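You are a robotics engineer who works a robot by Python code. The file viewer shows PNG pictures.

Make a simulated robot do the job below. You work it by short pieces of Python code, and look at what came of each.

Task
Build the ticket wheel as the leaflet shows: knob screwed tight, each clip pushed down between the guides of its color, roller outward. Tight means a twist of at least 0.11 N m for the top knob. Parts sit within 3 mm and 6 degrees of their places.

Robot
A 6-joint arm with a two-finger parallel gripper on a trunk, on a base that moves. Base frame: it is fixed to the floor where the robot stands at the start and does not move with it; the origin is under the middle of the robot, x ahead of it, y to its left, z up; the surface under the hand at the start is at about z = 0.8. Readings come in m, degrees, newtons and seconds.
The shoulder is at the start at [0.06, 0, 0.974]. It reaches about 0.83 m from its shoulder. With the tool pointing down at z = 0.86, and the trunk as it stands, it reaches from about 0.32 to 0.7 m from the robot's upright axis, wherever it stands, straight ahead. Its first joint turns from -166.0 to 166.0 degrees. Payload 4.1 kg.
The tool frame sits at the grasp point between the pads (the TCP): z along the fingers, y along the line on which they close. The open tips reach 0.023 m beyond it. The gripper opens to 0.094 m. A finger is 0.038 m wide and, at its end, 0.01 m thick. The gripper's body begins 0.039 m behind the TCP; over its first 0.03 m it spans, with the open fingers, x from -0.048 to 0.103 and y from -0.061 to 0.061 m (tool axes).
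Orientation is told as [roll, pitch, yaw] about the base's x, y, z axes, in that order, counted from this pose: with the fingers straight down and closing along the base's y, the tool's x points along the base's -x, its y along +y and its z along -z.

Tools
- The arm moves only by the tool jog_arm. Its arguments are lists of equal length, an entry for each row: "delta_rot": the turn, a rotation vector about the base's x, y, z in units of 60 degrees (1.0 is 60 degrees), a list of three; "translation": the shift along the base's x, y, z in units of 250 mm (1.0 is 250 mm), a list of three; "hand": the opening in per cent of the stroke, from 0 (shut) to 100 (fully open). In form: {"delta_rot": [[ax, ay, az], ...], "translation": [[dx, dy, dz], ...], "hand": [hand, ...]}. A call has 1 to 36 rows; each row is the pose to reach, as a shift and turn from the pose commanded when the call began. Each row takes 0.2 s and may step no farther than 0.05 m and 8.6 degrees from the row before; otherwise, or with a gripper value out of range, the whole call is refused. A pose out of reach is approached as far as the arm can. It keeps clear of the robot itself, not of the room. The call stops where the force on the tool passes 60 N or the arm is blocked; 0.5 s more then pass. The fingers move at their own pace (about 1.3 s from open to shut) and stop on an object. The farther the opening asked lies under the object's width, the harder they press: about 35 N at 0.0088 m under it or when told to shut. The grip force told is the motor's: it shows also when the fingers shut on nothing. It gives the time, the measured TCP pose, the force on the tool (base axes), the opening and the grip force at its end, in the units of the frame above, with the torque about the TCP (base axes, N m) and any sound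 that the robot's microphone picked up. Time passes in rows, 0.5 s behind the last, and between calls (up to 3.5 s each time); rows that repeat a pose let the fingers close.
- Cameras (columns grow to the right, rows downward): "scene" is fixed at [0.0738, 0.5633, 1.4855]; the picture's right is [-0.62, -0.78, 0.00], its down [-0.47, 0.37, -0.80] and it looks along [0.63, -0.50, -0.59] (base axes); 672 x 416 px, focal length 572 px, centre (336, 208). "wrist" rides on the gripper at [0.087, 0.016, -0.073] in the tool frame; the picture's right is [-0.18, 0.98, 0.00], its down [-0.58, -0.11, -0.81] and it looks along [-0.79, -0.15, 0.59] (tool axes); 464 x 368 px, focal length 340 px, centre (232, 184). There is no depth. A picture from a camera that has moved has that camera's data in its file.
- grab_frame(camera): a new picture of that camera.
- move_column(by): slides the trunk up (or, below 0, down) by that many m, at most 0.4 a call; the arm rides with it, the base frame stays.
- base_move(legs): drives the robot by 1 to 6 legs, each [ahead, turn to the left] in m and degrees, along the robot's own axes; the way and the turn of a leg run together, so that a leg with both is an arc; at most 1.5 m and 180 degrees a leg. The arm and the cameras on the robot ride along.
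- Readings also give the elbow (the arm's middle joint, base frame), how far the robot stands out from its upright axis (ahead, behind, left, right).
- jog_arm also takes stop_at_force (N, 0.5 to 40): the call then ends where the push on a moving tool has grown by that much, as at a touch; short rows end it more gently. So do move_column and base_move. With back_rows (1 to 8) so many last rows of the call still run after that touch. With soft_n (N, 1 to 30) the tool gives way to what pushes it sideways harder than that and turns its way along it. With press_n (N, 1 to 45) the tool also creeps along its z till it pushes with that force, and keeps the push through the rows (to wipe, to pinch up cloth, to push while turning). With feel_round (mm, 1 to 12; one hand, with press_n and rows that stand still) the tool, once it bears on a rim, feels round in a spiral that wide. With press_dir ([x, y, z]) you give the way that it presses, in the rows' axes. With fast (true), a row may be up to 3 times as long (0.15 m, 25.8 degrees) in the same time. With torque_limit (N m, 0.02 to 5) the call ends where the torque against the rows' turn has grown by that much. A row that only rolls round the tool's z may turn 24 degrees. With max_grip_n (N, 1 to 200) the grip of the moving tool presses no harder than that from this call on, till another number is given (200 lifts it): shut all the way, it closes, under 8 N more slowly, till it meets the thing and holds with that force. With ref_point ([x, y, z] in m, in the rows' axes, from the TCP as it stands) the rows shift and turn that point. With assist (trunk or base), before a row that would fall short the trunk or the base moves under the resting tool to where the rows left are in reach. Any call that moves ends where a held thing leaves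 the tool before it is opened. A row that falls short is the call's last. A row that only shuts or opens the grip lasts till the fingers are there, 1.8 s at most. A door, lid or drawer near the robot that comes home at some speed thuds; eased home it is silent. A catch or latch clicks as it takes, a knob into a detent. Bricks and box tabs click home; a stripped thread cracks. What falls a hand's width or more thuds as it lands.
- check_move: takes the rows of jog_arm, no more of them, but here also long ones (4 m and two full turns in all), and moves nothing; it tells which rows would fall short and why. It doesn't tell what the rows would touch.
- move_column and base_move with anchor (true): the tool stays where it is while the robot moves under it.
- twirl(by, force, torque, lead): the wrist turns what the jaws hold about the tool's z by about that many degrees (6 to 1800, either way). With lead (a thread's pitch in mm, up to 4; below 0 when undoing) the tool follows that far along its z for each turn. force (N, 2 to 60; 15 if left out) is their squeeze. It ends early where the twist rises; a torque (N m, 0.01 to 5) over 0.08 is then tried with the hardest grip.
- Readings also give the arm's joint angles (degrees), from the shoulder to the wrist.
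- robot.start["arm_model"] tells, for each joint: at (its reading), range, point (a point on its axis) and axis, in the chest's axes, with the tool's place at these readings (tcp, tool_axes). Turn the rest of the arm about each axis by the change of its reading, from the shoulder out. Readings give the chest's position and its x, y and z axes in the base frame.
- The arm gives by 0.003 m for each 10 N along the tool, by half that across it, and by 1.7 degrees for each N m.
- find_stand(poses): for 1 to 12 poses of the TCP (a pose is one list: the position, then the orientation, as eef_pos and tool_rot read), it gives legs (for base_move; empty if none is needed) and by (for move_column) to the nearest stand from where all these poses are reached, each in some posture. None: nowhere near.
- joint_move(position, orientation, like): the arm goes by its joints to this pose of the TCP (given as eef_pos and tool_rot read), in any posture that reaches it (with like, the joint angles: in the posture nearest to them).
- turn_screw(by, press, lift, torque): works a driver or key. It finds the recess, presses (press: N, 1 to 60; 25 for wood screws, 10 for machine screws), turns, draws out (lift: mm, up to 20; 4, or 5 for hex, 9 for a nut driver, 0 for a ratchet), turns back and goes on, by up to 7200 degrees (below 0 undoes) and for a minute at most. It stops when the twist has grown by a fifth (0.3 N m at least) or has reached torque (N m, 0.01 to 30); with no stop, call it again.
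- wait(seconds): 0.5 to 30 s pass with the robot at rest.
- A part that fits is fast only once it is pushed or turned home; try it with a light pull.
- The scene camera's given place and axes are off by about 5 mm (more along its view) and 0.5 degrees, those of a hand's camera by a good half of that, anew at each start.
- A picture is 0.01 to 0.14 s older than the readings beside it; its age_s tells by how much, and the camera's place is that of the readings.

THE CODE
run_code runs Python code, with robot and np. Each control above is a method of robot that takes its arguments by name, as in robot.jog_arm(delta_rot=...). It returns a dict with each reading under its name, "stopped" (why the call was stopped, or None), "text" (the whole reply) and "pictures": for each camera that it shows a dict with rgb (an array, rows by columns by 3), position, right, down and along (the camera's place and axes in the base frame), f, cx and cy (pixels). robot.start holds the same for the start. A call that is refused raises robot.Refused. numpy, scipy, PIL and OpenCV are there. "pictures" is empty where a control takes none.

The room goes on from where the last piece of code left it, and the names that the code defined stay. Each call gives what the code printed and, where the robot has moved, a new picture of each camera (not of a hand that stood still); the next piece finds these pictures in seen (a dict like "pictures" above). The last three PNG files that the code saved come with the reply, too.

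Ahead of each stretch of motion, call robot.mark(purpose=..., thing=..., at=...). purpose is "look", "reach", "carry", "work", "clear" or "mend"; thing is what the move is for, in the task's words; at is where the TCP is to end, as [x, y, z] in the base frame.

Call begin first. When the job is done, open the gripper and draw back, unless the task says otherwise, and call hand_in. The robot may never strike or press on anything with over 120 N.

Request:
begin()

```text
The code runs in /workdir/runs/start0.
time_s: 0.0
eef_pos: [0.3953, 0.1954, 1.1419]
tool_rot: [0.1, 0.0, 0.0]
ft_force: [0.3, 0.1, -0.1]
moment: [-0.02, -0.01, -0.01]
finger_gap: 0.0936
grip_force: 0.2
joint angles: [-30.2, 2.8, 0.0, 87.5, 0.0, 89.8, 30.2]
elbow: [0.1066, 0.0253, 1.2856]
trunk travel left (down, up): [-0.404, 0.186]
robot x, y, heading: [-0.0007, -0.0002, -0.2]
stands out: [0.446, 0.255, 0.276, 0.268]
chest position: [0.0005, 0.0007, 0.9744]
chest axes: [[1.0, 0.0, 0.0], [0.0, 1.0, -0.0001], [0.0, 0.0001, 1.0]]
at 0 s; pictures: scene, wrist
```

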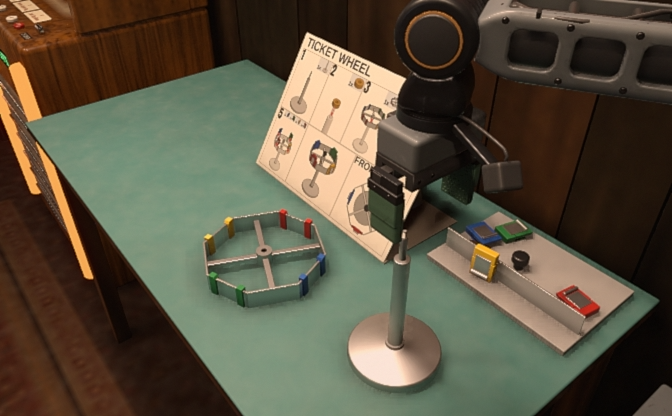

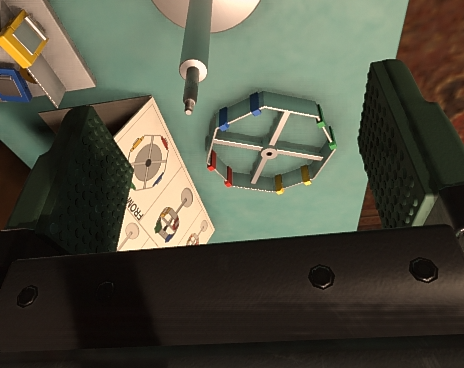

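```python
from PIL import Image
import cv2
print(robot.start.keys())
for k,v in robot.start.items():
    if k not in('pictures',): print(k,v)
P=robot.start['pictures']
for c in P:
    print(c,{k:v for k,v in P[c].items() if k!='rgb'})
def crop(p,box,s,name):
    im=Image.fromarray(p['rgb'] if isinstance(p,dict) else p).crop(box)
    im=im.resize((int(im.width*s),int(im.height*s)),Image.LANCZOS); im.save(name)
crop(P['scene'],(240,20,440,270),5,'a.png')
crop(P['scene'],(410,190,650,370),5,'b.png')
crop(P['wrist'],(0,0,360,260),3.5,'c.png')
```

```text
dict_keys(['stopped', 'text', 'time_s', 'eef_pos', 'tool_rot', 'ft_force', 'moment', 'finger_gap', 'grip_force', 'joint angles', 'elbow', 'trunk travel left (down, up)', 'robot x, y, heading', 'stands out', 'chest position', 'chest axes', 'pictures', 'arm_model'])
stopped None
text time_s: 0.0
eef_pos: [0.3953, 0.1954, 1.1419]
tool_rot: [0.1, 0.0, 0.0]
ft_force: [0.3, 0.1, -0.1]
moment: [-0.02, -0.01, -0.01]
finger_gap: 0.0936
grip_force: 0.2
joint angles: [-30.2, 2.8, 0.0, 87.5, 0.0, 89.8, 30.2]
elbow: [0.1066, 0.0253, 1.2856]
trunk travel left (down, up): [-0.404, 0.186]
robot x, y, heading: [-0.0007, -0.0002, -0.2]
stands out: [0.446, 0.255, 0.276, 0.268]
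chest position: [0.0005, 0.0007, 0.9744]
chest axes: [[1.0, 0.0, 0.0], [0.0, 1.0, -0.0001], [0.0, 0.0001, 1.0]]
time_s 0.0
eef_pos [0.3953, 0.1954, 1.1419]
tool_rot [0.1, 0.0, 0.0]
ft_force [0.3, 0.1, -0.1]
moment [-0.02, -0.01, -0.01]
finger_gap 0.0936
grip_force 0.2
joint angles [-30.2, 2.8, 0.0, 87.5, 0.0, 89.8, 30.2]
elbow [0.1066, 0.0253, 1.2856]
trunk travel left (down, up) [-0.404, 0.186]
robot x, y, heading [-0.0007, -0.0002, -0.2]
stands out [0.446, 0.255, 0.276, 0.268]
chest position [0.0005, 0.0007, 0.9744]
chest axes [[1.0, 0.0, 0.0], [0.0, 1.0, -0.0001], [0.0, 0.0001, 1.0]]
arm_model {'at': [-30.25, 2.77, 0.0, 87.48, 0.0, 89.75, 30.25], 'range': [[-164.0, 164.0], [-84.0, 118.0], [0.0, 0.0], [2.0, 147.0], [-164.0, 164.0], [-115.0, 115.0], [-172.0, 172.0]], 'point': [[0.06, -0.0001, -0.1608], [0.06, -0.0001, 0.0001], [0.0639, 0.0022, 0.0936], [0.1043, 0.0257, 0.3101], [0.1976, 0.0801, 0.3459], [0.3954, 0.1954, 0.3449], [0.3954, 0.1955, 0.2749]], 'axis': [[0.0, 0.0001, -1.0], [-0.5037, 0.8639, 0.0001], [0.0, 0.0, 0.0], [-0.5037, 0.8639, 0.0001], [0.8639, 0.5037, -0.0043], [-0.5037, 0.8639, 0.0], [0.0001, 0.0001, -1.0]], 'slides': [False, False, False, False, False, False, False], 'tcp': [0.3954, 0.1955, 0.1679], 'tool_axes': [[-1.0, 0.0, -0.0001], [0.0, 1.0, 0.0001], [0.0001, 0.0001, -1.0]]}
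scene {'position': array([0.0738, 0.5633, 1.4855]), 'right': array([-0.6214, -0.7835,  0.    ]), 'down': array([-0.4658,  0.3694, -0.8041]), 'along': array([ 0.63  , -0.4996, -0.5945]), 'f': 571.5, 'cx': 336.0, 'cy': 208.0, 'age_s': 0.04}
wrist {'position': array([0.3075, 0.2128, 1.2158]), 'right': array([ 1.832e-01,  9.831e-01, -8.000e-04]), 'down': array([ 0.5797, -0.1074,  0.8077]), 'along': array([ 0.7939, -0.1484, -0.5896]), 'f': 339.8, 'cx': 232.0, 'cy': 184.0, 'age_s': 0.053}
at 0 s; pictures: a.png, b.png, c.png
```

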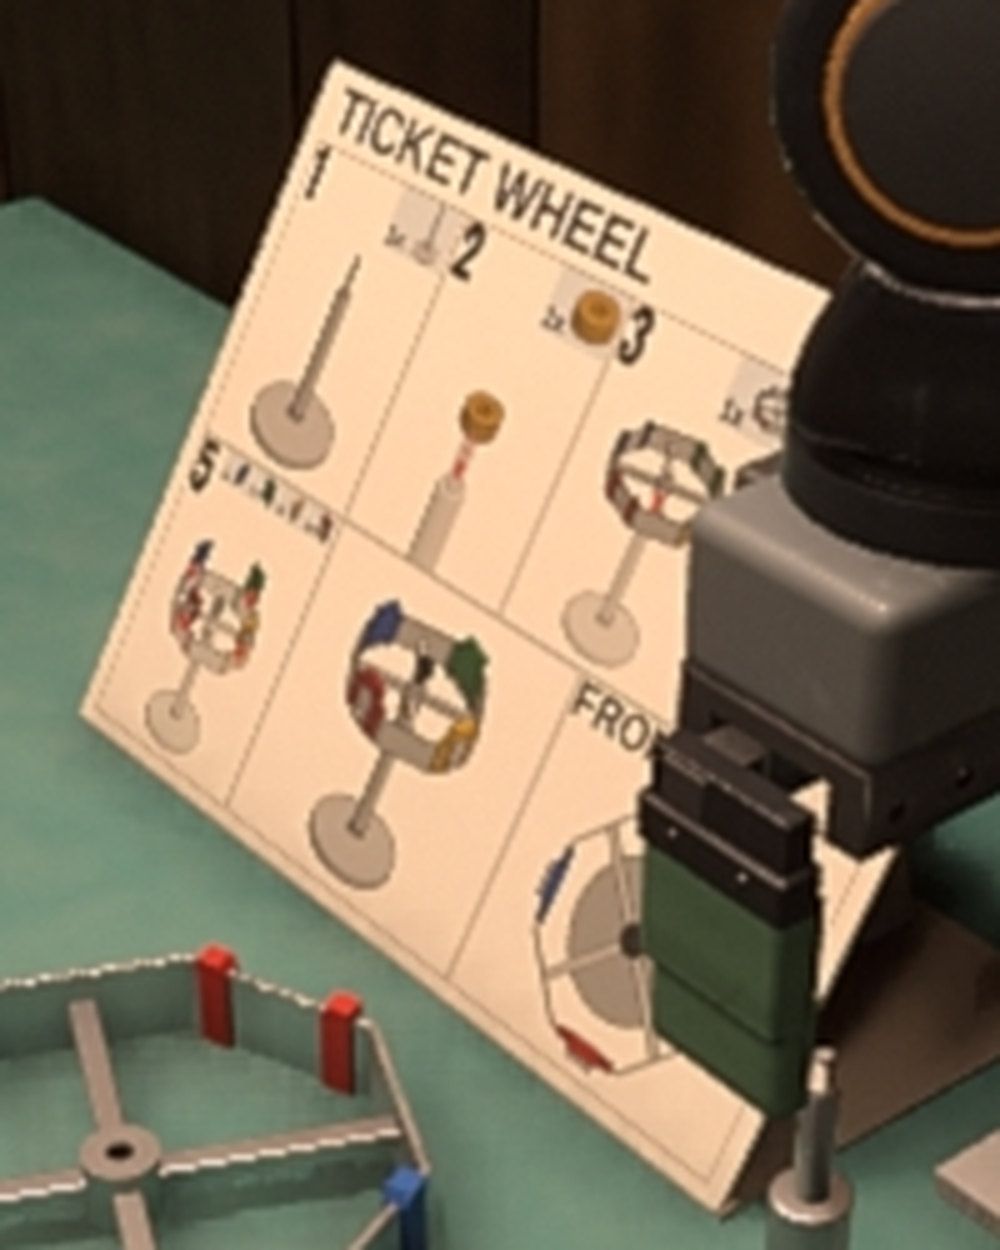

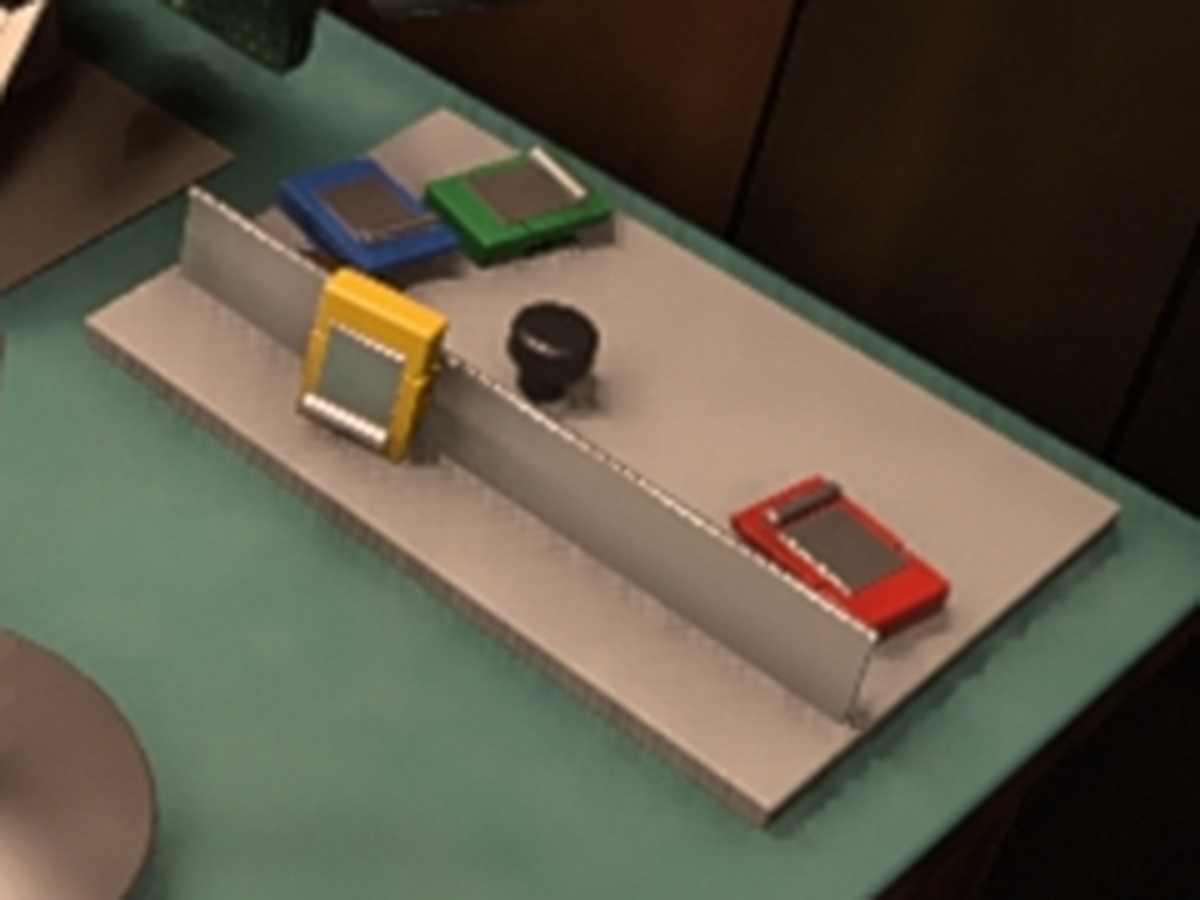

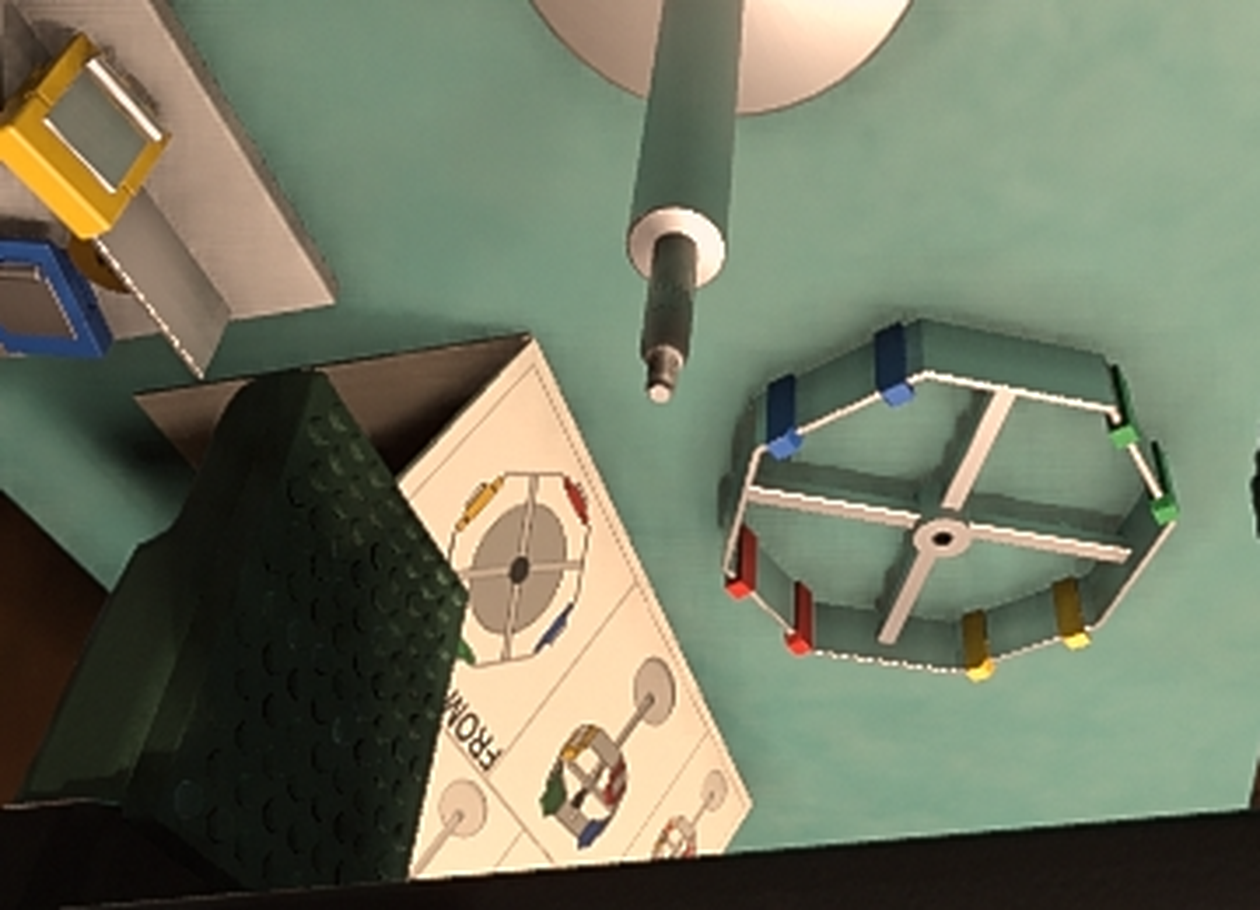

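```python
from scipy.spatial.transform import Rotation as Rot
np.set_printoptions(precision=4,suppress=True,linewidth=150)
def ray(p,u,v):
    d=np.array(p['along'])+np.array(p['right'])*(u-p['cx'])/p['f']+np.array(p['down'])*(v-p['cy'])/p['f']
    return np.array(p['position']),d/np.linalg.norm(d)
def onz(p,u,v,z):
    o,d=ray(p,u,v); return o+d*(z-o[2])/d[2]
def proj(p,X):
    X=np.atleast_2d(X)-np.array(p['position']); z=X@np.array(p['along'])
    return np.stack([p['cx']+p['f']*(X@np.array(p['right']))/z,p['cy']+p['f']*(X@np.array(p['down']))/z],-1)
def tri(obs):
    A=np.zeros((3,3));b=np.zeros(3);R=[]
    for p,u,v in obs:
        o,d=ray(p,u,v);M=np.eye(3)-np.outer(d,d);A+=M;b+=M@o;R.append((o,M))
    X=np.linalg.solve(A,b);return X,[round(float(np.linalg.norm(M@(X-o))),4) for o,M in R]
S0=P['scene'];W0=P['wrist']
print('hub',tri([(S0,240+120/5,20+1152/5),(W0,941/3.5,538/3.5)]))
print('tip',tri([(S0,240+826/5,20+1053/5),(W0,659/3.5,393/3.5)]))
print('shoulder',tri([(S0,240+811/5,20+1195/5),(W0,676/3.5,247/3.5)]))
print('leaf corner',tri([(S0,240+722/5,20+1216/5),(W0,531/3.5,337/3.5)]))
print('tray corner',tri([(S0,410+87/5,190+320/5),(W0,334/3.5,302/3.5)]))
print('rail top',tri([(S0,410+192/5,190+188/5),(W0,202/3.5,378/3.5)]))
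print('red guide',tri([(S0,240+215/5,20+958/5),(W0,799/3.5,645/3.5)]),tri([(S0,240+342/5,20+1003/5),(W0,738/3.5,589/3.5)]))
crop(S0,(190,195,350,320),7,'a.png')
crop(S0,(330,215,460,400),6,'b.png')
crop(W0,(0,0,120,130),8,'c.png')
```

```text
hub (array([0.739 , 0.1946, 0.8404]), [0.0006, 0.0006])
tip (array([0.4502, 0.157 , 1.0472]), [0.0008, 0.0008])
shoulder (array([0.4523, 0.156 , 0.9991]), [0.0012, 0.0012])
leaf corner (array([0.6023, 0.0386, 0.8212]), [0.0019, 0.0019])
tray corner (array([ 0.5636, -0.0259,  0.8332]), [0.0015, 0.0015])
rail top (array([ 0.5545, -0.0612,  0.8799]), [0.0015, 0.0015])
red guide (array([0.7979, 0.1142, 0.8514]), [0.0, 0.0]) (array([0.7458, 0.0941, 0.8522]), [0.0, 0.0])
at 0 s; pictures: a.png, b.png, c.png
```

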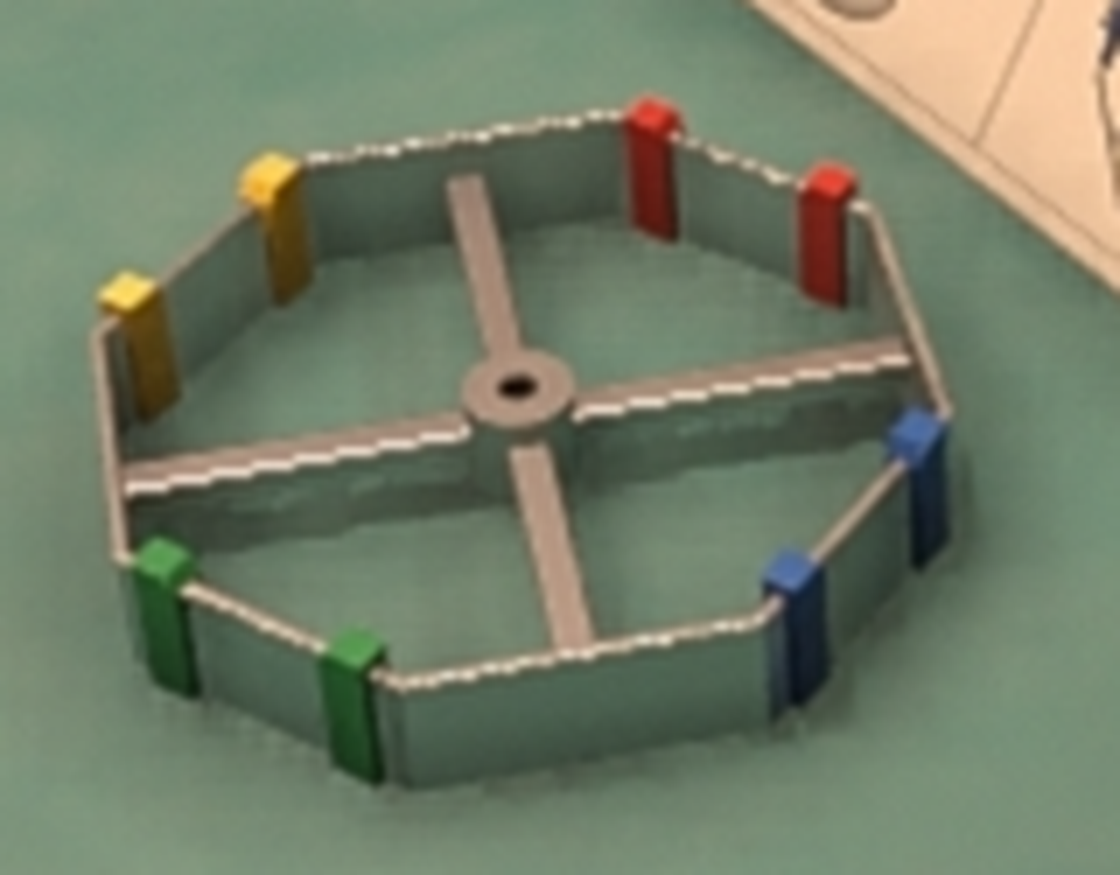

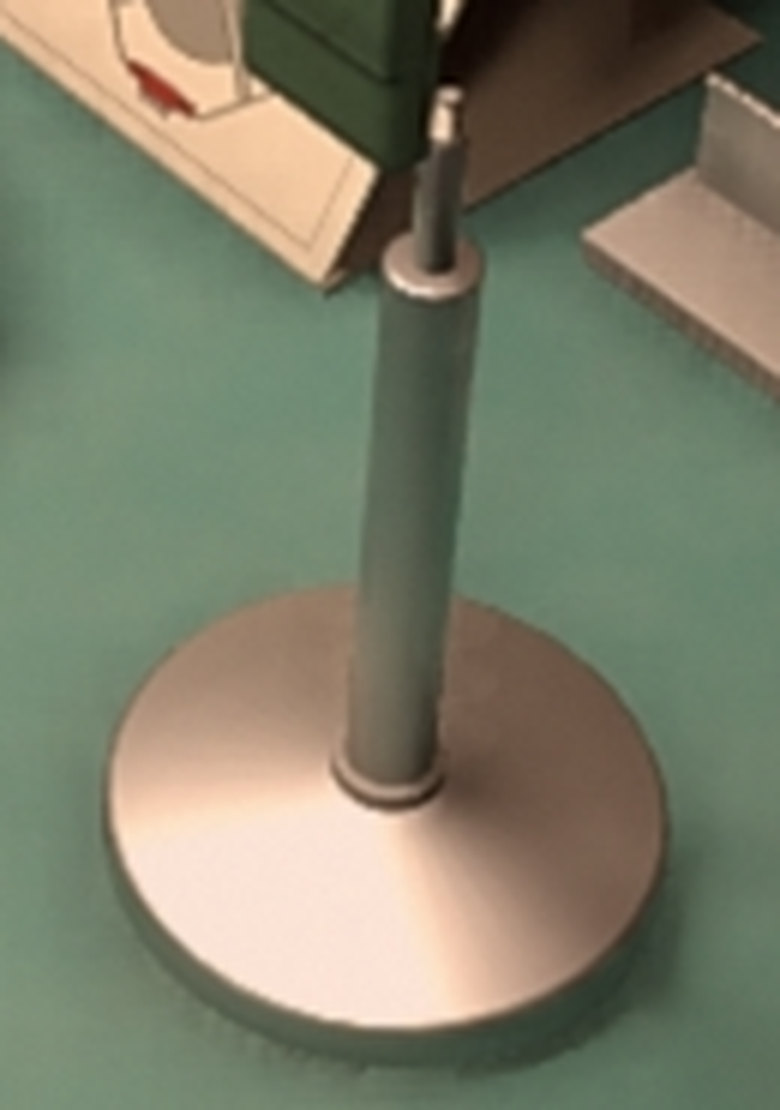

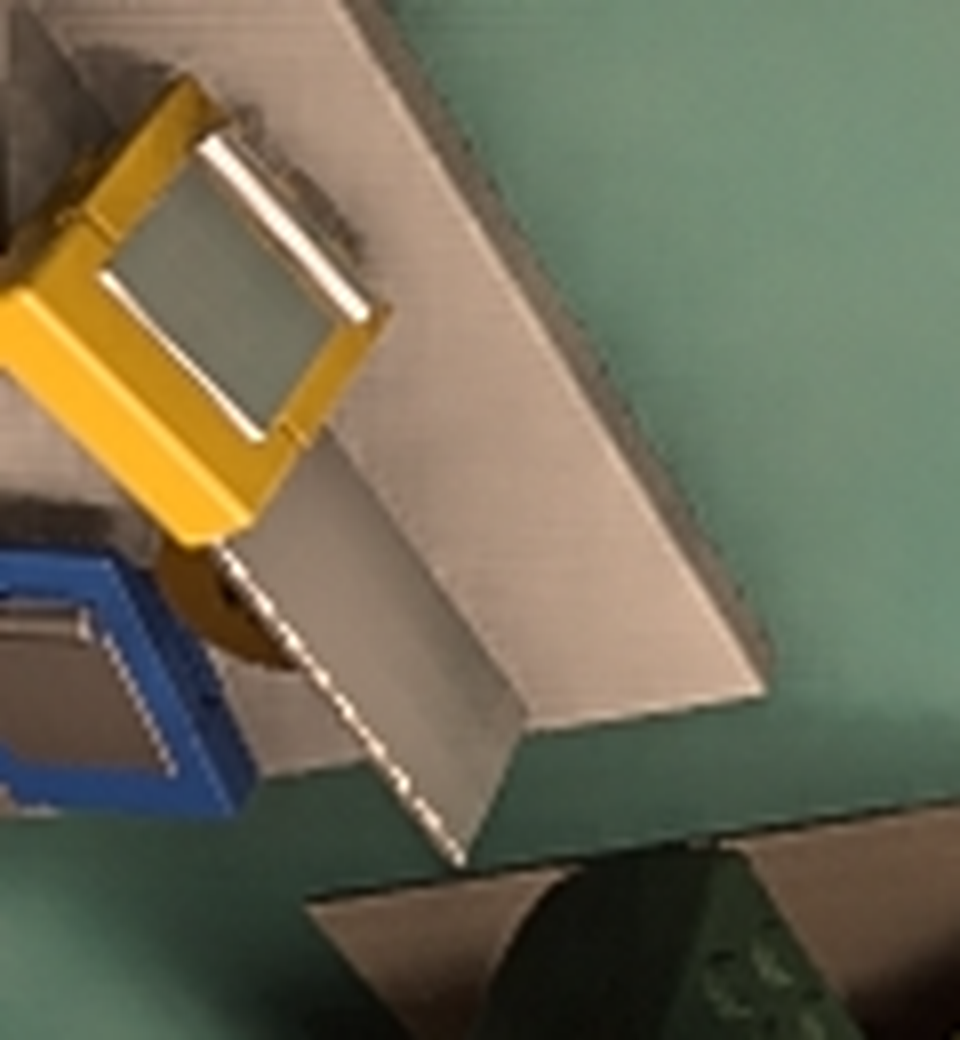

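```python
def ortho(p,z,x0,x1,y0,y1,res=0.0005,grid=0.05,name=None):
    # picture: up = +x, left = +y
    xs=np.arange(x1,x0,-res);ys=np.arange(y1,y0,-res)
    X,Y=np.meshgrid(xs,ys,indexing='ij')
    uv=proj(p,np.stack([X.ravel(),Y.ravel(),np.full(X.size,z)],-1)).reshape(X.shape+(2,)).astype(np.float32)
    im=cv2.remap(p['rgb'],uv[...,0]-0.5,uv[...,1]-0.5,cv2.INTER_CUBIC).copy()
    if grid:
        ov=im.copy()
        for x in np.arange(np.ceil(x0/grid)*grid,x1,grid):
            r=int(round((x1-x)/res));cv2.line(ov,(0,r),(im.shape[1],r),(255,255,255),1)
        for y in np.arange(np.ceil(y0/grid)*grid,y1,grid):
            c=int(round((y1-y)/res));cv2.line(ov,(c,0),(c,im.shape[0]),(255,255,255),1)
        im=cv2.addWeighted(im,0.75,ov,0.25,0)
        for x in np.arange(np.ceil(x0/grid)*grid,x1,grid):
            r=int(round((x1-x)/res));cv2.putText(im,'%.3f'%x,(2,r-2),0,0.4,(255,255,0),1)
        for y in np.arange(np.ceil(y0/grid)*grid,y1,grid):
            c=int(round((y1-y)/res));cv2.putText(im,'%.3f'%y,(c+2,12),0,0.4,(255,255,0),1)
    if name: Image.fromarray(im).save(name)
    return im
ortho(S0,0.83,0.2,1.0,-0.35,0.45,res=0.0008,name='a.png')
for n,(u,v,z) in dict(blue=(484,233,.85),green=(513,230,.85),red=(578,300,.848),knob=(521,256,.86),yellow=(488,250,.895),t1=(410+765/5,190+810/5,.83),t2=(410+1119/5,190+508/5,.83),t3=(410+445/5,190+108/5,.83),railend=(410+875/5,190+636/5,.878),railb=(410+848/5,190+720/5,.83)).items():
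    print(n,onz(S0,u,v,z))
for u,v in [(28,123),(247,60),(658,300),(296,415),(560,415)]: print(onz(S0,u,v,0.82))
```

```text
blue [ 0.5267 -0.1294  0.85  ]
green [ 0.5002 -0.1764  0.85  ]
red [ 0.3308 -0.1164  0.848 ]
knob [ 0.442 -0.119  0.86 ]
yellow [ 0.4627 -0.0518  0.895 ]
t1 [ 0.2924 -0.0269  0.83  ]
t2 [ 0.2929 -0.2226  0.83  ]
t3 [ 0.5656 -0.2247  0.83  ]
railend [ 0.2932 -0.0623  0.878 ]
railb [ 0.2967 -0.0755  0.83  ]
[1.523  0.3779 0.82  ]
[ 1.5338 -0.2521  0.82  ]
[ 0.2622 -0.2471  0.82  ]
[0.4531 0.3297 0.82  ]
[0.2374 0.0577 0.82  ]
at 0 s; pictures: a.png
```

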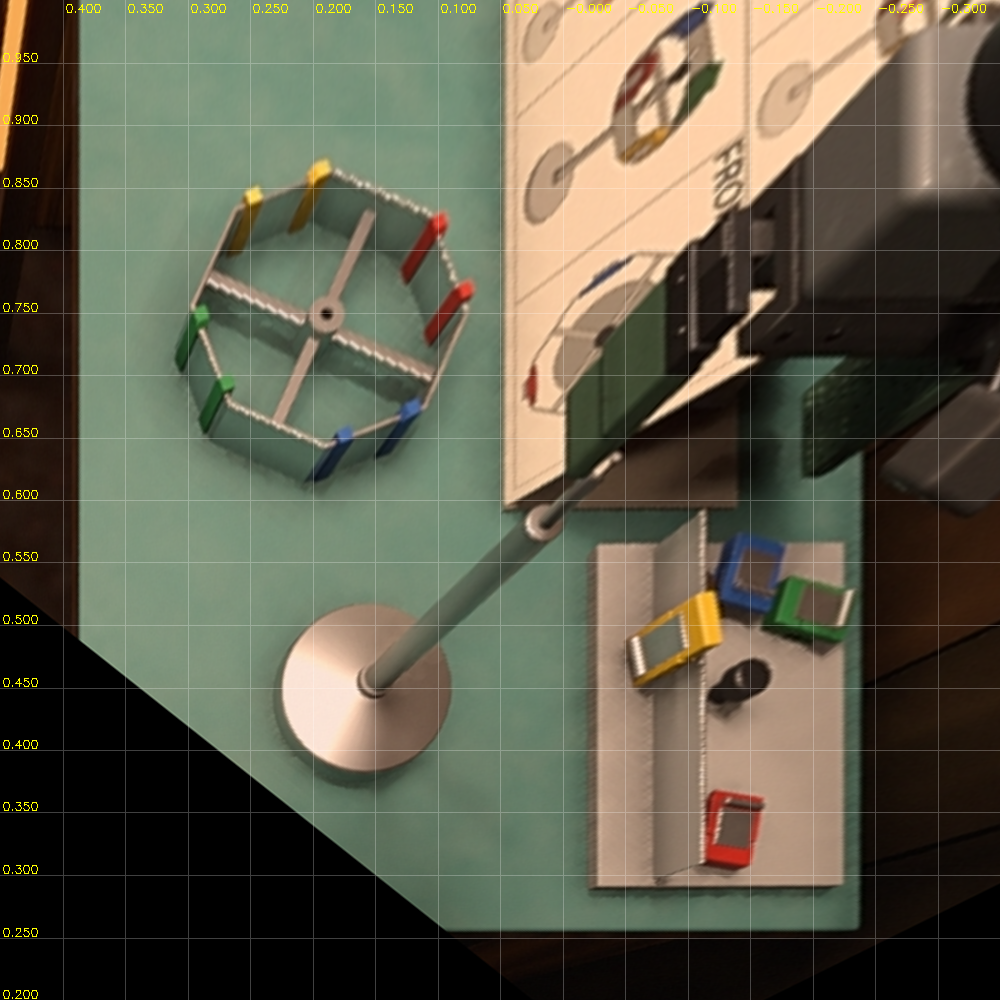

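```python
b=onz(S0,256.3,162.3,0.82);print(b, onz(S0,384.4,263.2,0.82))
o,d=ray(S0,307,32);print('leaf top',o+d*(b[0]-o[0])/d[0])
R0=np.diag([-1.,1,-1])
def Rm(rpy): return Rot.from_euler('xyz',rpy,degrees=True).as_matrix()@R0
def rpy(R): return Rot.from_matrix(R@R0.T).as_euler('xyz',degrees=True)
AM=robot.start['arm_model']
def fk(q,chest=np.array([0,0,0.974]),pts=False):
    R=np.eye(3);t=np.zeros(3);Ps=[]
    for i in range(7):
        a=np.array(AM['axis'][i]);p=np.array(AM['point'][i])
        Ps.append(R@p+t+chest)
        if np.linalg.norm(a)<.5: continue
        Ri=Rot.from_rotvec(a/np.linalg.norm(a)*np.radians(q[i]-AM['at'][i])).as_matrix()
        t=R@(p-Ri@p)+t;R=R@Ri
    X=R@np.array(AM['tcp'])+t+chest;RT=R@np.array(AM['tool_axes']).T
    return (X,RT,np.array(Ps)) if pts else (X,RT)
from scipy.optimize import least_squares
def ik(X,R,q0,chest=np.array([0,0,0.974])):
    idx=[0,1,3,4,5,6];rg=np.array(AM['range'])[idx]
    def f(x):
        q=np.zeros(7);q[idx]=x;a,b=fk(q,chest)
        return np.r_[(a-X)*1000,np.degrees(Rot.from_matrix(b@R.T).as_rotvec())*3]
    s=least_squares(f,np.clip(np.array(q0,float)[idx],rg[:,0]+.01,rg[:,1]-.01),bounds=(rg[:,0],rg[:,1]))
    q=np.zeros(7);q[idx]=s.x;return q.round(1),round(float(np.linalg.norm(s.fun)),1)
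class St: pass
st=St();st.p=np.array(robot.start['eef_pos']);st.R=Rm([0,0,0]);st.h=100;st.last=robot.start
LOG=[]
def show(r):
    print(' | '.join(l for l in r['text'].split('\n') if not l.startswith(('stands','chest axes','elbow','trunk tr'))))
def plan(wps,v=0.035,w=7.0,ease=True,blend=True,n=None):
    # wps: list of (pos,R or None,hand or None); gives rows (pos,R,hand), corners rounded, eased at the ends
    Pp=[st.p];RR=[st.R];H=[st.h]
    for wp in wps:
        Pp.append(np.array(wp[0],float));RR.append(RR[-1] if len(wp)<2 or wp[1] is None else wp[1]);H.append(H[-1] if len(wp)<3 or wp[2] is None else wp[2])
    L=[max(np.linalg.norm(Pp[i+1]-Pp[i])/v,np.degrees(Rot.from_matrix(RR[i+1]@RR[i].T).magnitude())/w,1e-3) for i in range(len(Pp)-1)]
    C=np.r_[0,np.cumsum(L)];T=C[-1]
    def at(s):
        s=min(max(s,0),T);i=min(np.searchsorted(C,s,'right')-1,len(L)-1);f=(s-C[i])/L[i]
        rv=Rot.from_matrix(RR[i+1]@RR[i].T).as_rotvec()
        return Pp[i]+f*(Pp[i+1]-Pp[i]),Rot.from_rotvec(rv*f).as_matrix()@RR[i],H[i]+f*(H[i+1]-H[i])
    if n is None: n=int(np.ceil(T+(2 if ease and T>1.5 else 0)))
    n=max(n,1);wt=np.ones(n)
    if ease and n>=4: wt[0]=wt[-1]=.33;wt[1]=wt[-2]=.7
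    ss=np.cumsum(wt)/wt.sum()*T;rows=[]
    for s in ss:
        p,R,h=at(s)
        if blend:
            e=min(0.7,s,T-s)
            if e>1e-6: p=np.mean([at(s+k*e)[0] for k in(-1,-.5,0,.5,1)],0)
        rows.append((p,R,h))
    return rows
def args(rows):
    return dict(delta_rot=[(np.degrees(Rot.from_matrix(R@st.R.T).as_rotvec())/60).tolist() for p,R,h in rows],
      translation=[((p-st.p)/.25).tolist() for p,R,h in rows],hand=[float(h) for p,R,h in rows])
def sync(r):
    st.p=np.array(r['eef_pos']);st.R=Rm(r['tool_rot']);st.last=r
def run(rows,quiet=False,**kw):
    for i in range(0,len(rows),36):
        rr=rows[i:i+36]
        r=robot.jog_arm(**args(rr),**kw);LOG.append(r);st.last=r
        st.p,st.R,st.h=rr[-1]
        if r['stopped'] or any(k in kw for k in('press_n','soft_n')):
            sync(r)
        if r['stopped']: print('STOPPED:',r['stopped']);break
    if not quiet: show(r)
    return r
def go(wps,v=0.035,w=7.0,ease=True,blend=True,n=None,hold=0,**kw):
    rows=plan(wps,v,w,ease,blend,n);return run(rows+[rows[-1]]*hold,**kw)
def grip(h,**kw): return run([(st.p,st.R,h)],**kw)
def camat(p,R):
    return dict(position=p+R@CP,right=R@CR[:,0],down=R@CR[:,1],along=R@CR[:,2],f=339.8,cx=232.,cy=184.)
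Rs=Rm(robot.start['tool_rot']);CP=Rs.T@(W0['position']-st.p);CR=Rs.T@np.stack([W0['right'],W0['down'],W0['along']],1);print(CP,CR)
pts=np.array([[.53,-.09,.84],[.527,-.13,.85],[.5,-.176,.85],[.442,-.119,.86],[.47,-.065,.88],[.33,-.116,.85]])
for p,o in [((.46,-.13,1.0),(0,0,30)),((.45,-.13,.99),(0,15,20)),((.47,-.125,.98),(0,20,20))]:
    print(p,o,proj(camat(np.array(p),Rm(o)),pts).round().tolist(),ik(np.array(p),Rm(o),AM['at']))
```

```text
[1.0201 0.0363 0.82  ] [0.6009 0.0383 0.82  ]
leaf top [ 1.0201 -0.111   1.0777]
[ 0.0878  0.0175 -0.0739] [[-0.1832 -0.5797 -0.7939]
 [ 0.9831 -0.106  -0.1494]
 [ 0.0025 -0.8079  0.5893]]
(0.46, -0.13, 1.0) (0, 0, 30) [[249.0, 73.0], [202.0, 63.0], [145.0, 8.0], [261.0, -48.0], [324.0, 47.0], [406.0, -432.0]] (array([ 18. ,  11.1,   0. , 101.5,  -0. ,  67.3, -48. ]), 0.0)
(0.45, -0.13, 0.99) (0, 15, 20) [[270.0, 143.0], [223.0, 138.0], [168.0, 97.0], [260.0, 35.0], [333.0, 105.0], [323.0, -233.0]] (array([ 14.8,  16.7,   0. ,  96.8,  -8.7,  79. , -32.2]), 0.0)
(0.47, -0.125, 0.98) (0, 20, 20) [[273.0, 145.0], [222.0, 138.0], [164.0, 91.0], [262.0, 21.0], [341.0, 96.0], [328.0, -265.0]] (array([ 12.6,  22.9,   0. ,  90.6, -10.7,  83.7, -29.8]), 0.0)
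at 0 s; pictures: none, as the robot has not moved
```

```python
robot.mark(purpose='reach',thing='brass spacer on the tray',at=[0.475,-0.13,0.985])
r=go([((0.42,0.04,1.115),Rm([0,8,22]),100),((0.475,-0.13,0.985),Rm([0,18,45]),100)])
```

```text
time_s: 3.1 | eef_pos: [0.4762, -0.1288, 0.9847] | tool_rot: [0.1, 17.9, 44.8] | ft_force: [-0.4, 0.6, 0.2] | moment: [0.02, 0.0, 0.0] | finger_gap: 0.0936 | grip_force: 0.1 | joint angles: [11.2, 20.2, 0.0, 93.5, -15.1, 77.1, -51.3] | joints allow a turn about the tool's z of: [220.0, -120.0] | robot x, y, heading: [-0.0007, -0.0002, -0.2] | chest position: [0.0004, 0.0007, 0.9744]
at 3 s; pictures: scene, wrist
```

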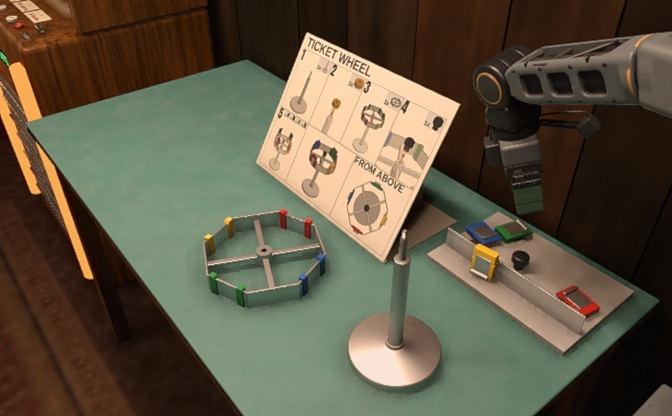

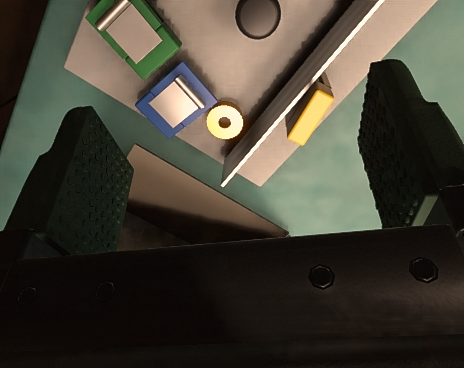

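```python
S1=seen['scene'];W1=seen['wrist']
def avg(cam,n=6):
    ps=[robot.grab_frame(camera=cam)['pictures'][cam] for i in range(n)]
    p=dict(ps[-1]);p['rgb']=np.mean([q['rgb'].astype(float) for q in ps],0).round().astype(np.uint8);return p
S1=avg('scene');W1=avg('wrist')
crop(W1,(50,0,360,200),4,'a.png')
src=np.float32([[307,32],[461,102.5],[384.4,263.2],[256.3,162.3]])-.5;dst=np.float32([[0,0],[1260,0],[1260,891],[0,891]])
Image.fromarray(cv2.warpPerspective(S1['rgb'],cv2.getPerspectiveTransform(src,dst),(1260,891),flags=cv2.INTER_LANCZOS4)).save('b.png')
ortho(W1,0.845,0.41,0.61,-0.24,0.0,res=0.0002,grid=0.02,name='c.png')
```

```text
at 3 s; pictures: a.png, b.png, c.png
```

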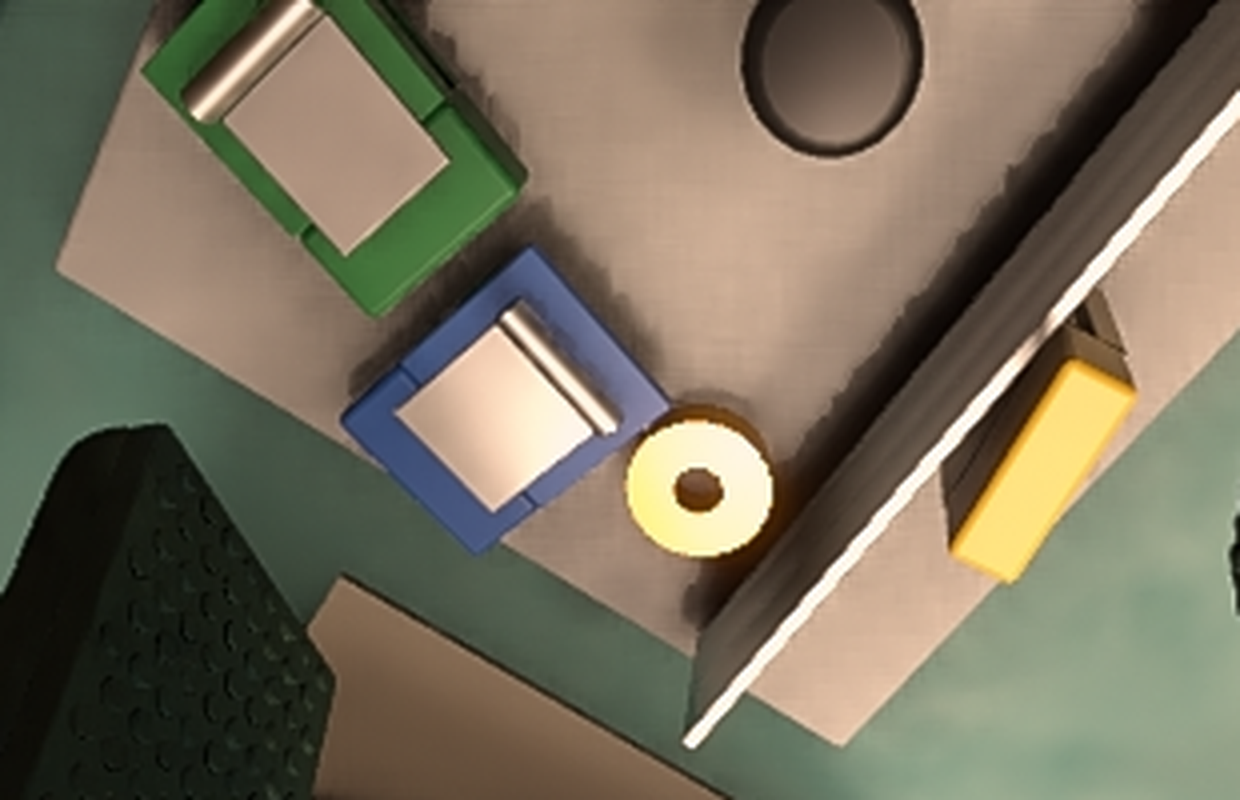

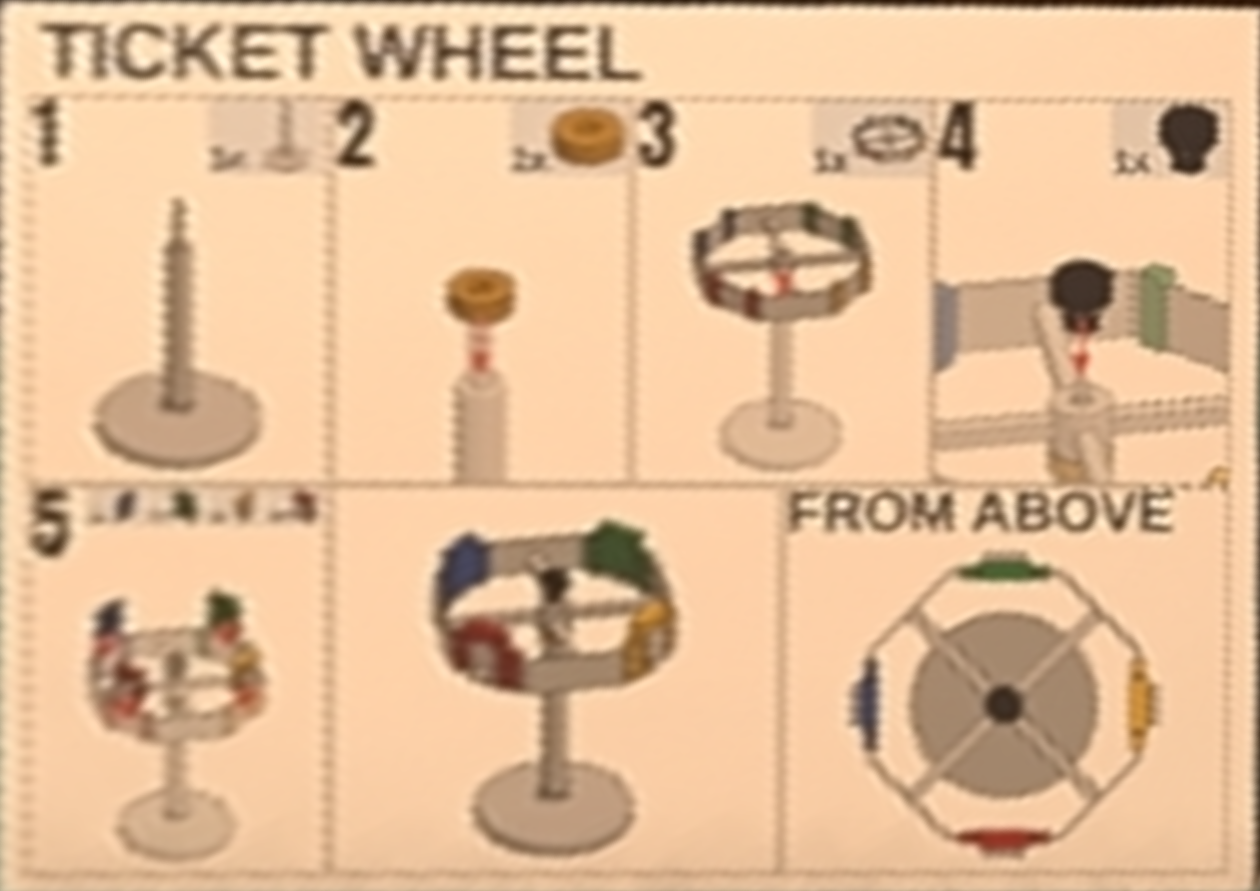

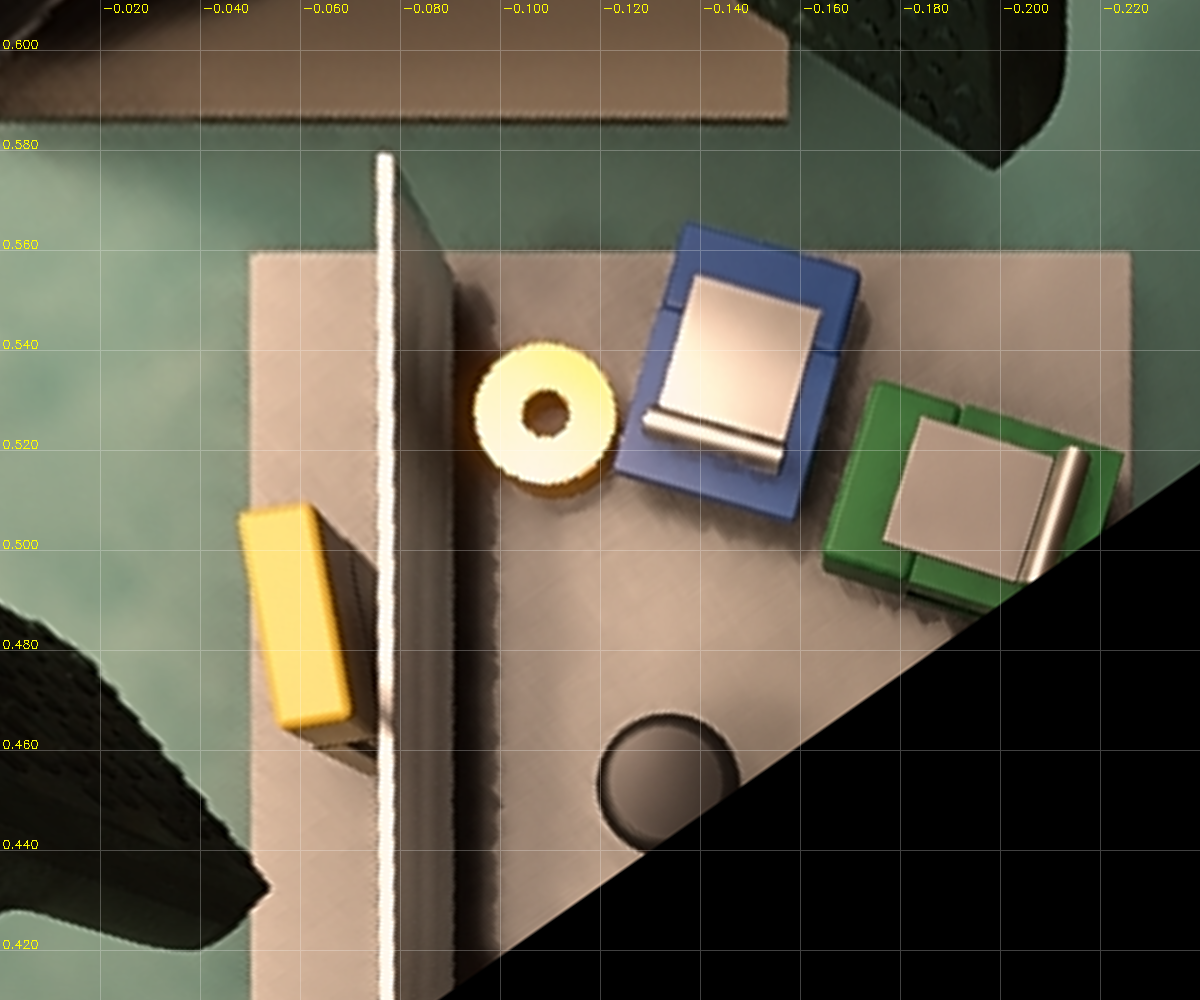

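```python
VIEWS={'S':(S1,'s'),'W0':(W0,'w'),'W1':(W1,'w')}
OBS={
'trayA':{'S':(410+87/5,190+320/5),'W0':(766/8,690/8),'W1':(50+842/4,746/4)},
'trayB':{'S':(410+445/5,190+108/5),'W1':(50+56/4,268/4)},
'rail':{'S':(410+192/5,190+188/5),'W0':(462/8,864/8),'W1':(50+688/4,746/4)},
'foot':{'S':(410+236/5,190+157/5),'W0':(304/8,905/8),'W1':(50+342/4,575/4)},
'hub':{'S':(190+518/7,195+387/7),'W0':(941/3.5,538/3.5)},
'tip':{'S':(330+449/6,215+96/6),'W0':(659/3.5,393/3.5)},
'sh':{'S':(330+433/6,215+264/6),'W0':(676/3.5,247/3.5)},
'r1':{'S':(190+652/7,195+114/7),'W0':(799/3.5,645/3.5)},
'r2':{'S':(190+829/7,195+181/7),'W0':(738/3.5,589/3.5)},
'b1':{'S':(190+918/7,195+432/7),'W0':(784/3.5,444/3.5)},
'b2':{'S':(190+793/7,195+571/7),'W0':(898/3.5,392/3.5)},
'g1':{'S':(190+354/7,195+651/7),'W0':(1124/3.5,435/3.5)},
'g2':{'S':(190+164/7,195+560/7),'W0':(1164/3.5,513/3.5)},
'y1':{'S':(190+129/7,195+291/7),'W0':(1074/3.5,640/3.5)},
'y2':{'S':(190+271/7,195+174/7),'W0':(979/3.5,673/3.5)},
'blueHL':{'S':(410+278/5,190+183/5),'W0':(232/8,815/8),'W1':(50+478/4,555/4)},
'blueFL':{'S':(410+366/5,190+256/5),'W0':(106/8,562/8),'W1':(50+673/4,405/4)},
}
CAL={'s':np.zeros(6),'w':np.zeros(6)}
def cc(p,k,c=None):
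    c=CAL[k] if c is None else c
    M=np.stack([p['right'],p['down'],p['along']],1);M2=M@Rot.from_rotvec(c[3:]).as_matrix()
    q=dict(p);q['position']=np.array(p['position'])+M@c[:3];q['right'],q['down'],q['along']=M2.T;return q
def ba(extra=None,verbose=True):
    names=list(OBS);X0=[tri([(cc(*VIEWS[v]),*uv) for v,uv in OBS[n].items()])[0] for n in names]
    def f(x):
        C={'s':x[:6],'w':x[6:12]};cams={v:cc(p,k,C[k]) for v,(p,k) in VIEWS.items()};res=[]
        for i,n in enumerate(names):
            for v,uv in OBS[n].items(): res+=list((proj(cams[v],x[12+3*i:15+3*i])[0]-uv)/0.5)
        res+=list(x[:6]/np.array([.004,.004,.008,.007,.007,.007]))+list(x[6:12]/np.array([.002,.002,.004,.004,.004,.004]))
        if extra: res+=extra({n:x[12+3*i:15+3*i] for i,n in enumerate(names)},C)
        return np.array(res)
    s=least_squares(f,np.r_[CAL['s'],CAL['w'],np.ravel(X0)],x_scale=1e-3,loss='soft_l1')
    CAL['s']=s.x[:6];CAL['w']=s.x[6:12];sd=np.sqrt(np.diag(np.linalg.inv(s.jac.T@s.jac)))
    PT={n:s.x[12+3*i:15+3*i] for i,n in enumerate(names)}
    print(CAL,sd[:12],s.cost)
    if verbose:
      for i,n in enumerate(names): print(n,PT[n],sd[12+3*i:15+3*i],{v:(proj(cc(*VIEWS[v]),PT[n])[0]-uv).round(1).tolist() for v,uv in OBS[n].items()})
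    return PT
def ex(Q,C):
    g=np.array([Q[n][2] for n in('r1','r2','b1','b2','g1','g2','y1','y2')])
    return list((g-g.mean())/.0003)+list((Q['tip']-Q['sh'])[:2]/.0002)+[(Q['trayA']-Q['trayB'])[2]/.0002]
PT=ba(ex)
crop(W1,(0,40,464,300),3,'a.png')
im=np.clip((W1['rgb']/255.)**.5*255,0,255).astype(np.uint8);crop(im,(0,40,464,300),3,'a.png')
im=np.clip((S1['rgb']/255.)**.6*255,0,255).astype(np.uint8);crop(im,(450,30,600,230),5,'b.png')
im=np.clip((S0['rgb']/255.)**.6*255,0,255).astype(np.uint8);crop(im,(350,0,550,260),4,'c.png')
```

```text
{'s': array([-0.0014, -0.0011,  0.    , -0.0019, -0.0011,  0.0038]), 'w': array([-0.0009, -0.0004, -0.0017,  0.0004, -0.0001,  0.0004])} [0.0032 0.0028 0.0066 0.0032 0.0029 0.0035 0.0017 0.0018 0.0032 0.0031 0.0029 0.0032] 8.15917291932189
trayA [ 0.5757 -0.0376  0.8157] [0.0015 0.0014 0.0034] {'S': [-0.3, -0.2], 'W0': [-0.2, 0.1], 'W1': [0.2, -0.1]}
trayB [ 0.5761 -0.236   0.8157] [0.0014 0.0015 0.0034] {'S': [-0.4, 0.0], 'W1': [-0.0, -0.1]}
rail [ 0.5721 -0.0818  0.856 ] [0.0014 0.0012 0.0032] {'S': [-0.1, -0.3], 'W0': [-0.0, -0.3], 'W1': [-0.0, 0.0]}
foot [ 0.6119 -0.1584  0.8076] [0.0013 0.0012 0.0038] {'S': [0.0, 0.0], 'W0': [-0.0, -0.1], 'W1': [-0.1, 0.1]}
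hub [0.7465 0.1935 0.8338] [0.0061 0.0021 0.0062] {'S': [0.0, 0.1], 'W0': [-0.0, 0.1]}
tip [0.4566 0.1535 1.0394] [0.0032 0.002  0.004 ] {'S': [-0.1, -0.1], 'W0': [0.1, -0.1]}
sh [0.4566 0.1535 0.9926] [0.0032 0.002  0.0045] {'S': [0.1, 0.0], 'W0': [-0.1, 0.0]}
r1 [0.8073 0.1112 0.8439] [0.0063 0.0024 0.0057] {'S': [-0.0, 0.3], 'W0': [-0.1, 0.2]}
r2 [0.7547 0.0908 0.8439] [0.0057 0.0025 0.0057] {'S': [0.1, -0.0], 'W0': [0.1, 0.0]}
b1 [0.6612 0.1332 0.8439] [0.0047 0.0021 0.0057] {'S': [-0.1, 0.2], 'W0': [-0.1, 0.1]}
b2 [0.6408 0.1853 0.8439] [0.0045 0.0019 0.0057] {'S': [-0.1, 0.2], 'W0': [-0.1, 0.1]}
g1 [0.6824 0.2777 0.8439] [0.005  0.002  0.0057] {'S': [0.1, -0.1], 'W0': [0.1, -0.0]}
g2 [0.7359 0.2969 0.8439] [0.0056 0.0022 0.0057] {'S': [0.0, -0.1], 'W0': [0.0, -0.1]}
y1 [0.8291 0.2555 0.8439] [0.0067 0.0021 0.0057] {'S': [0.1, -0.1], 'W0': [0.2, 0.0]}
y2 [0.8494 0.2035 0.8439] [0.0069 0.0021 0.0057] {'S': [-0.2, -0.1], 'W0': [-0.1, -0.3]}
blueHL [ 0.5743 -0.1369  0.8297] [0.0015 0.0012 0.0036] {'S': [0.6, -0.3], 'W0': [0.7, 0.1], 'W1': [0.0, -0.2]}
blueFL [ 0.5212 -0.1217  0.8315] [0.0015 0.0013 0.0034] {'S': [0.3, 2.1], 'W0': [-0.2, -0.0], 'W1': [-0.1, 0.4]}
at 3 s; pictures: a.png, b.png, c.png
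```

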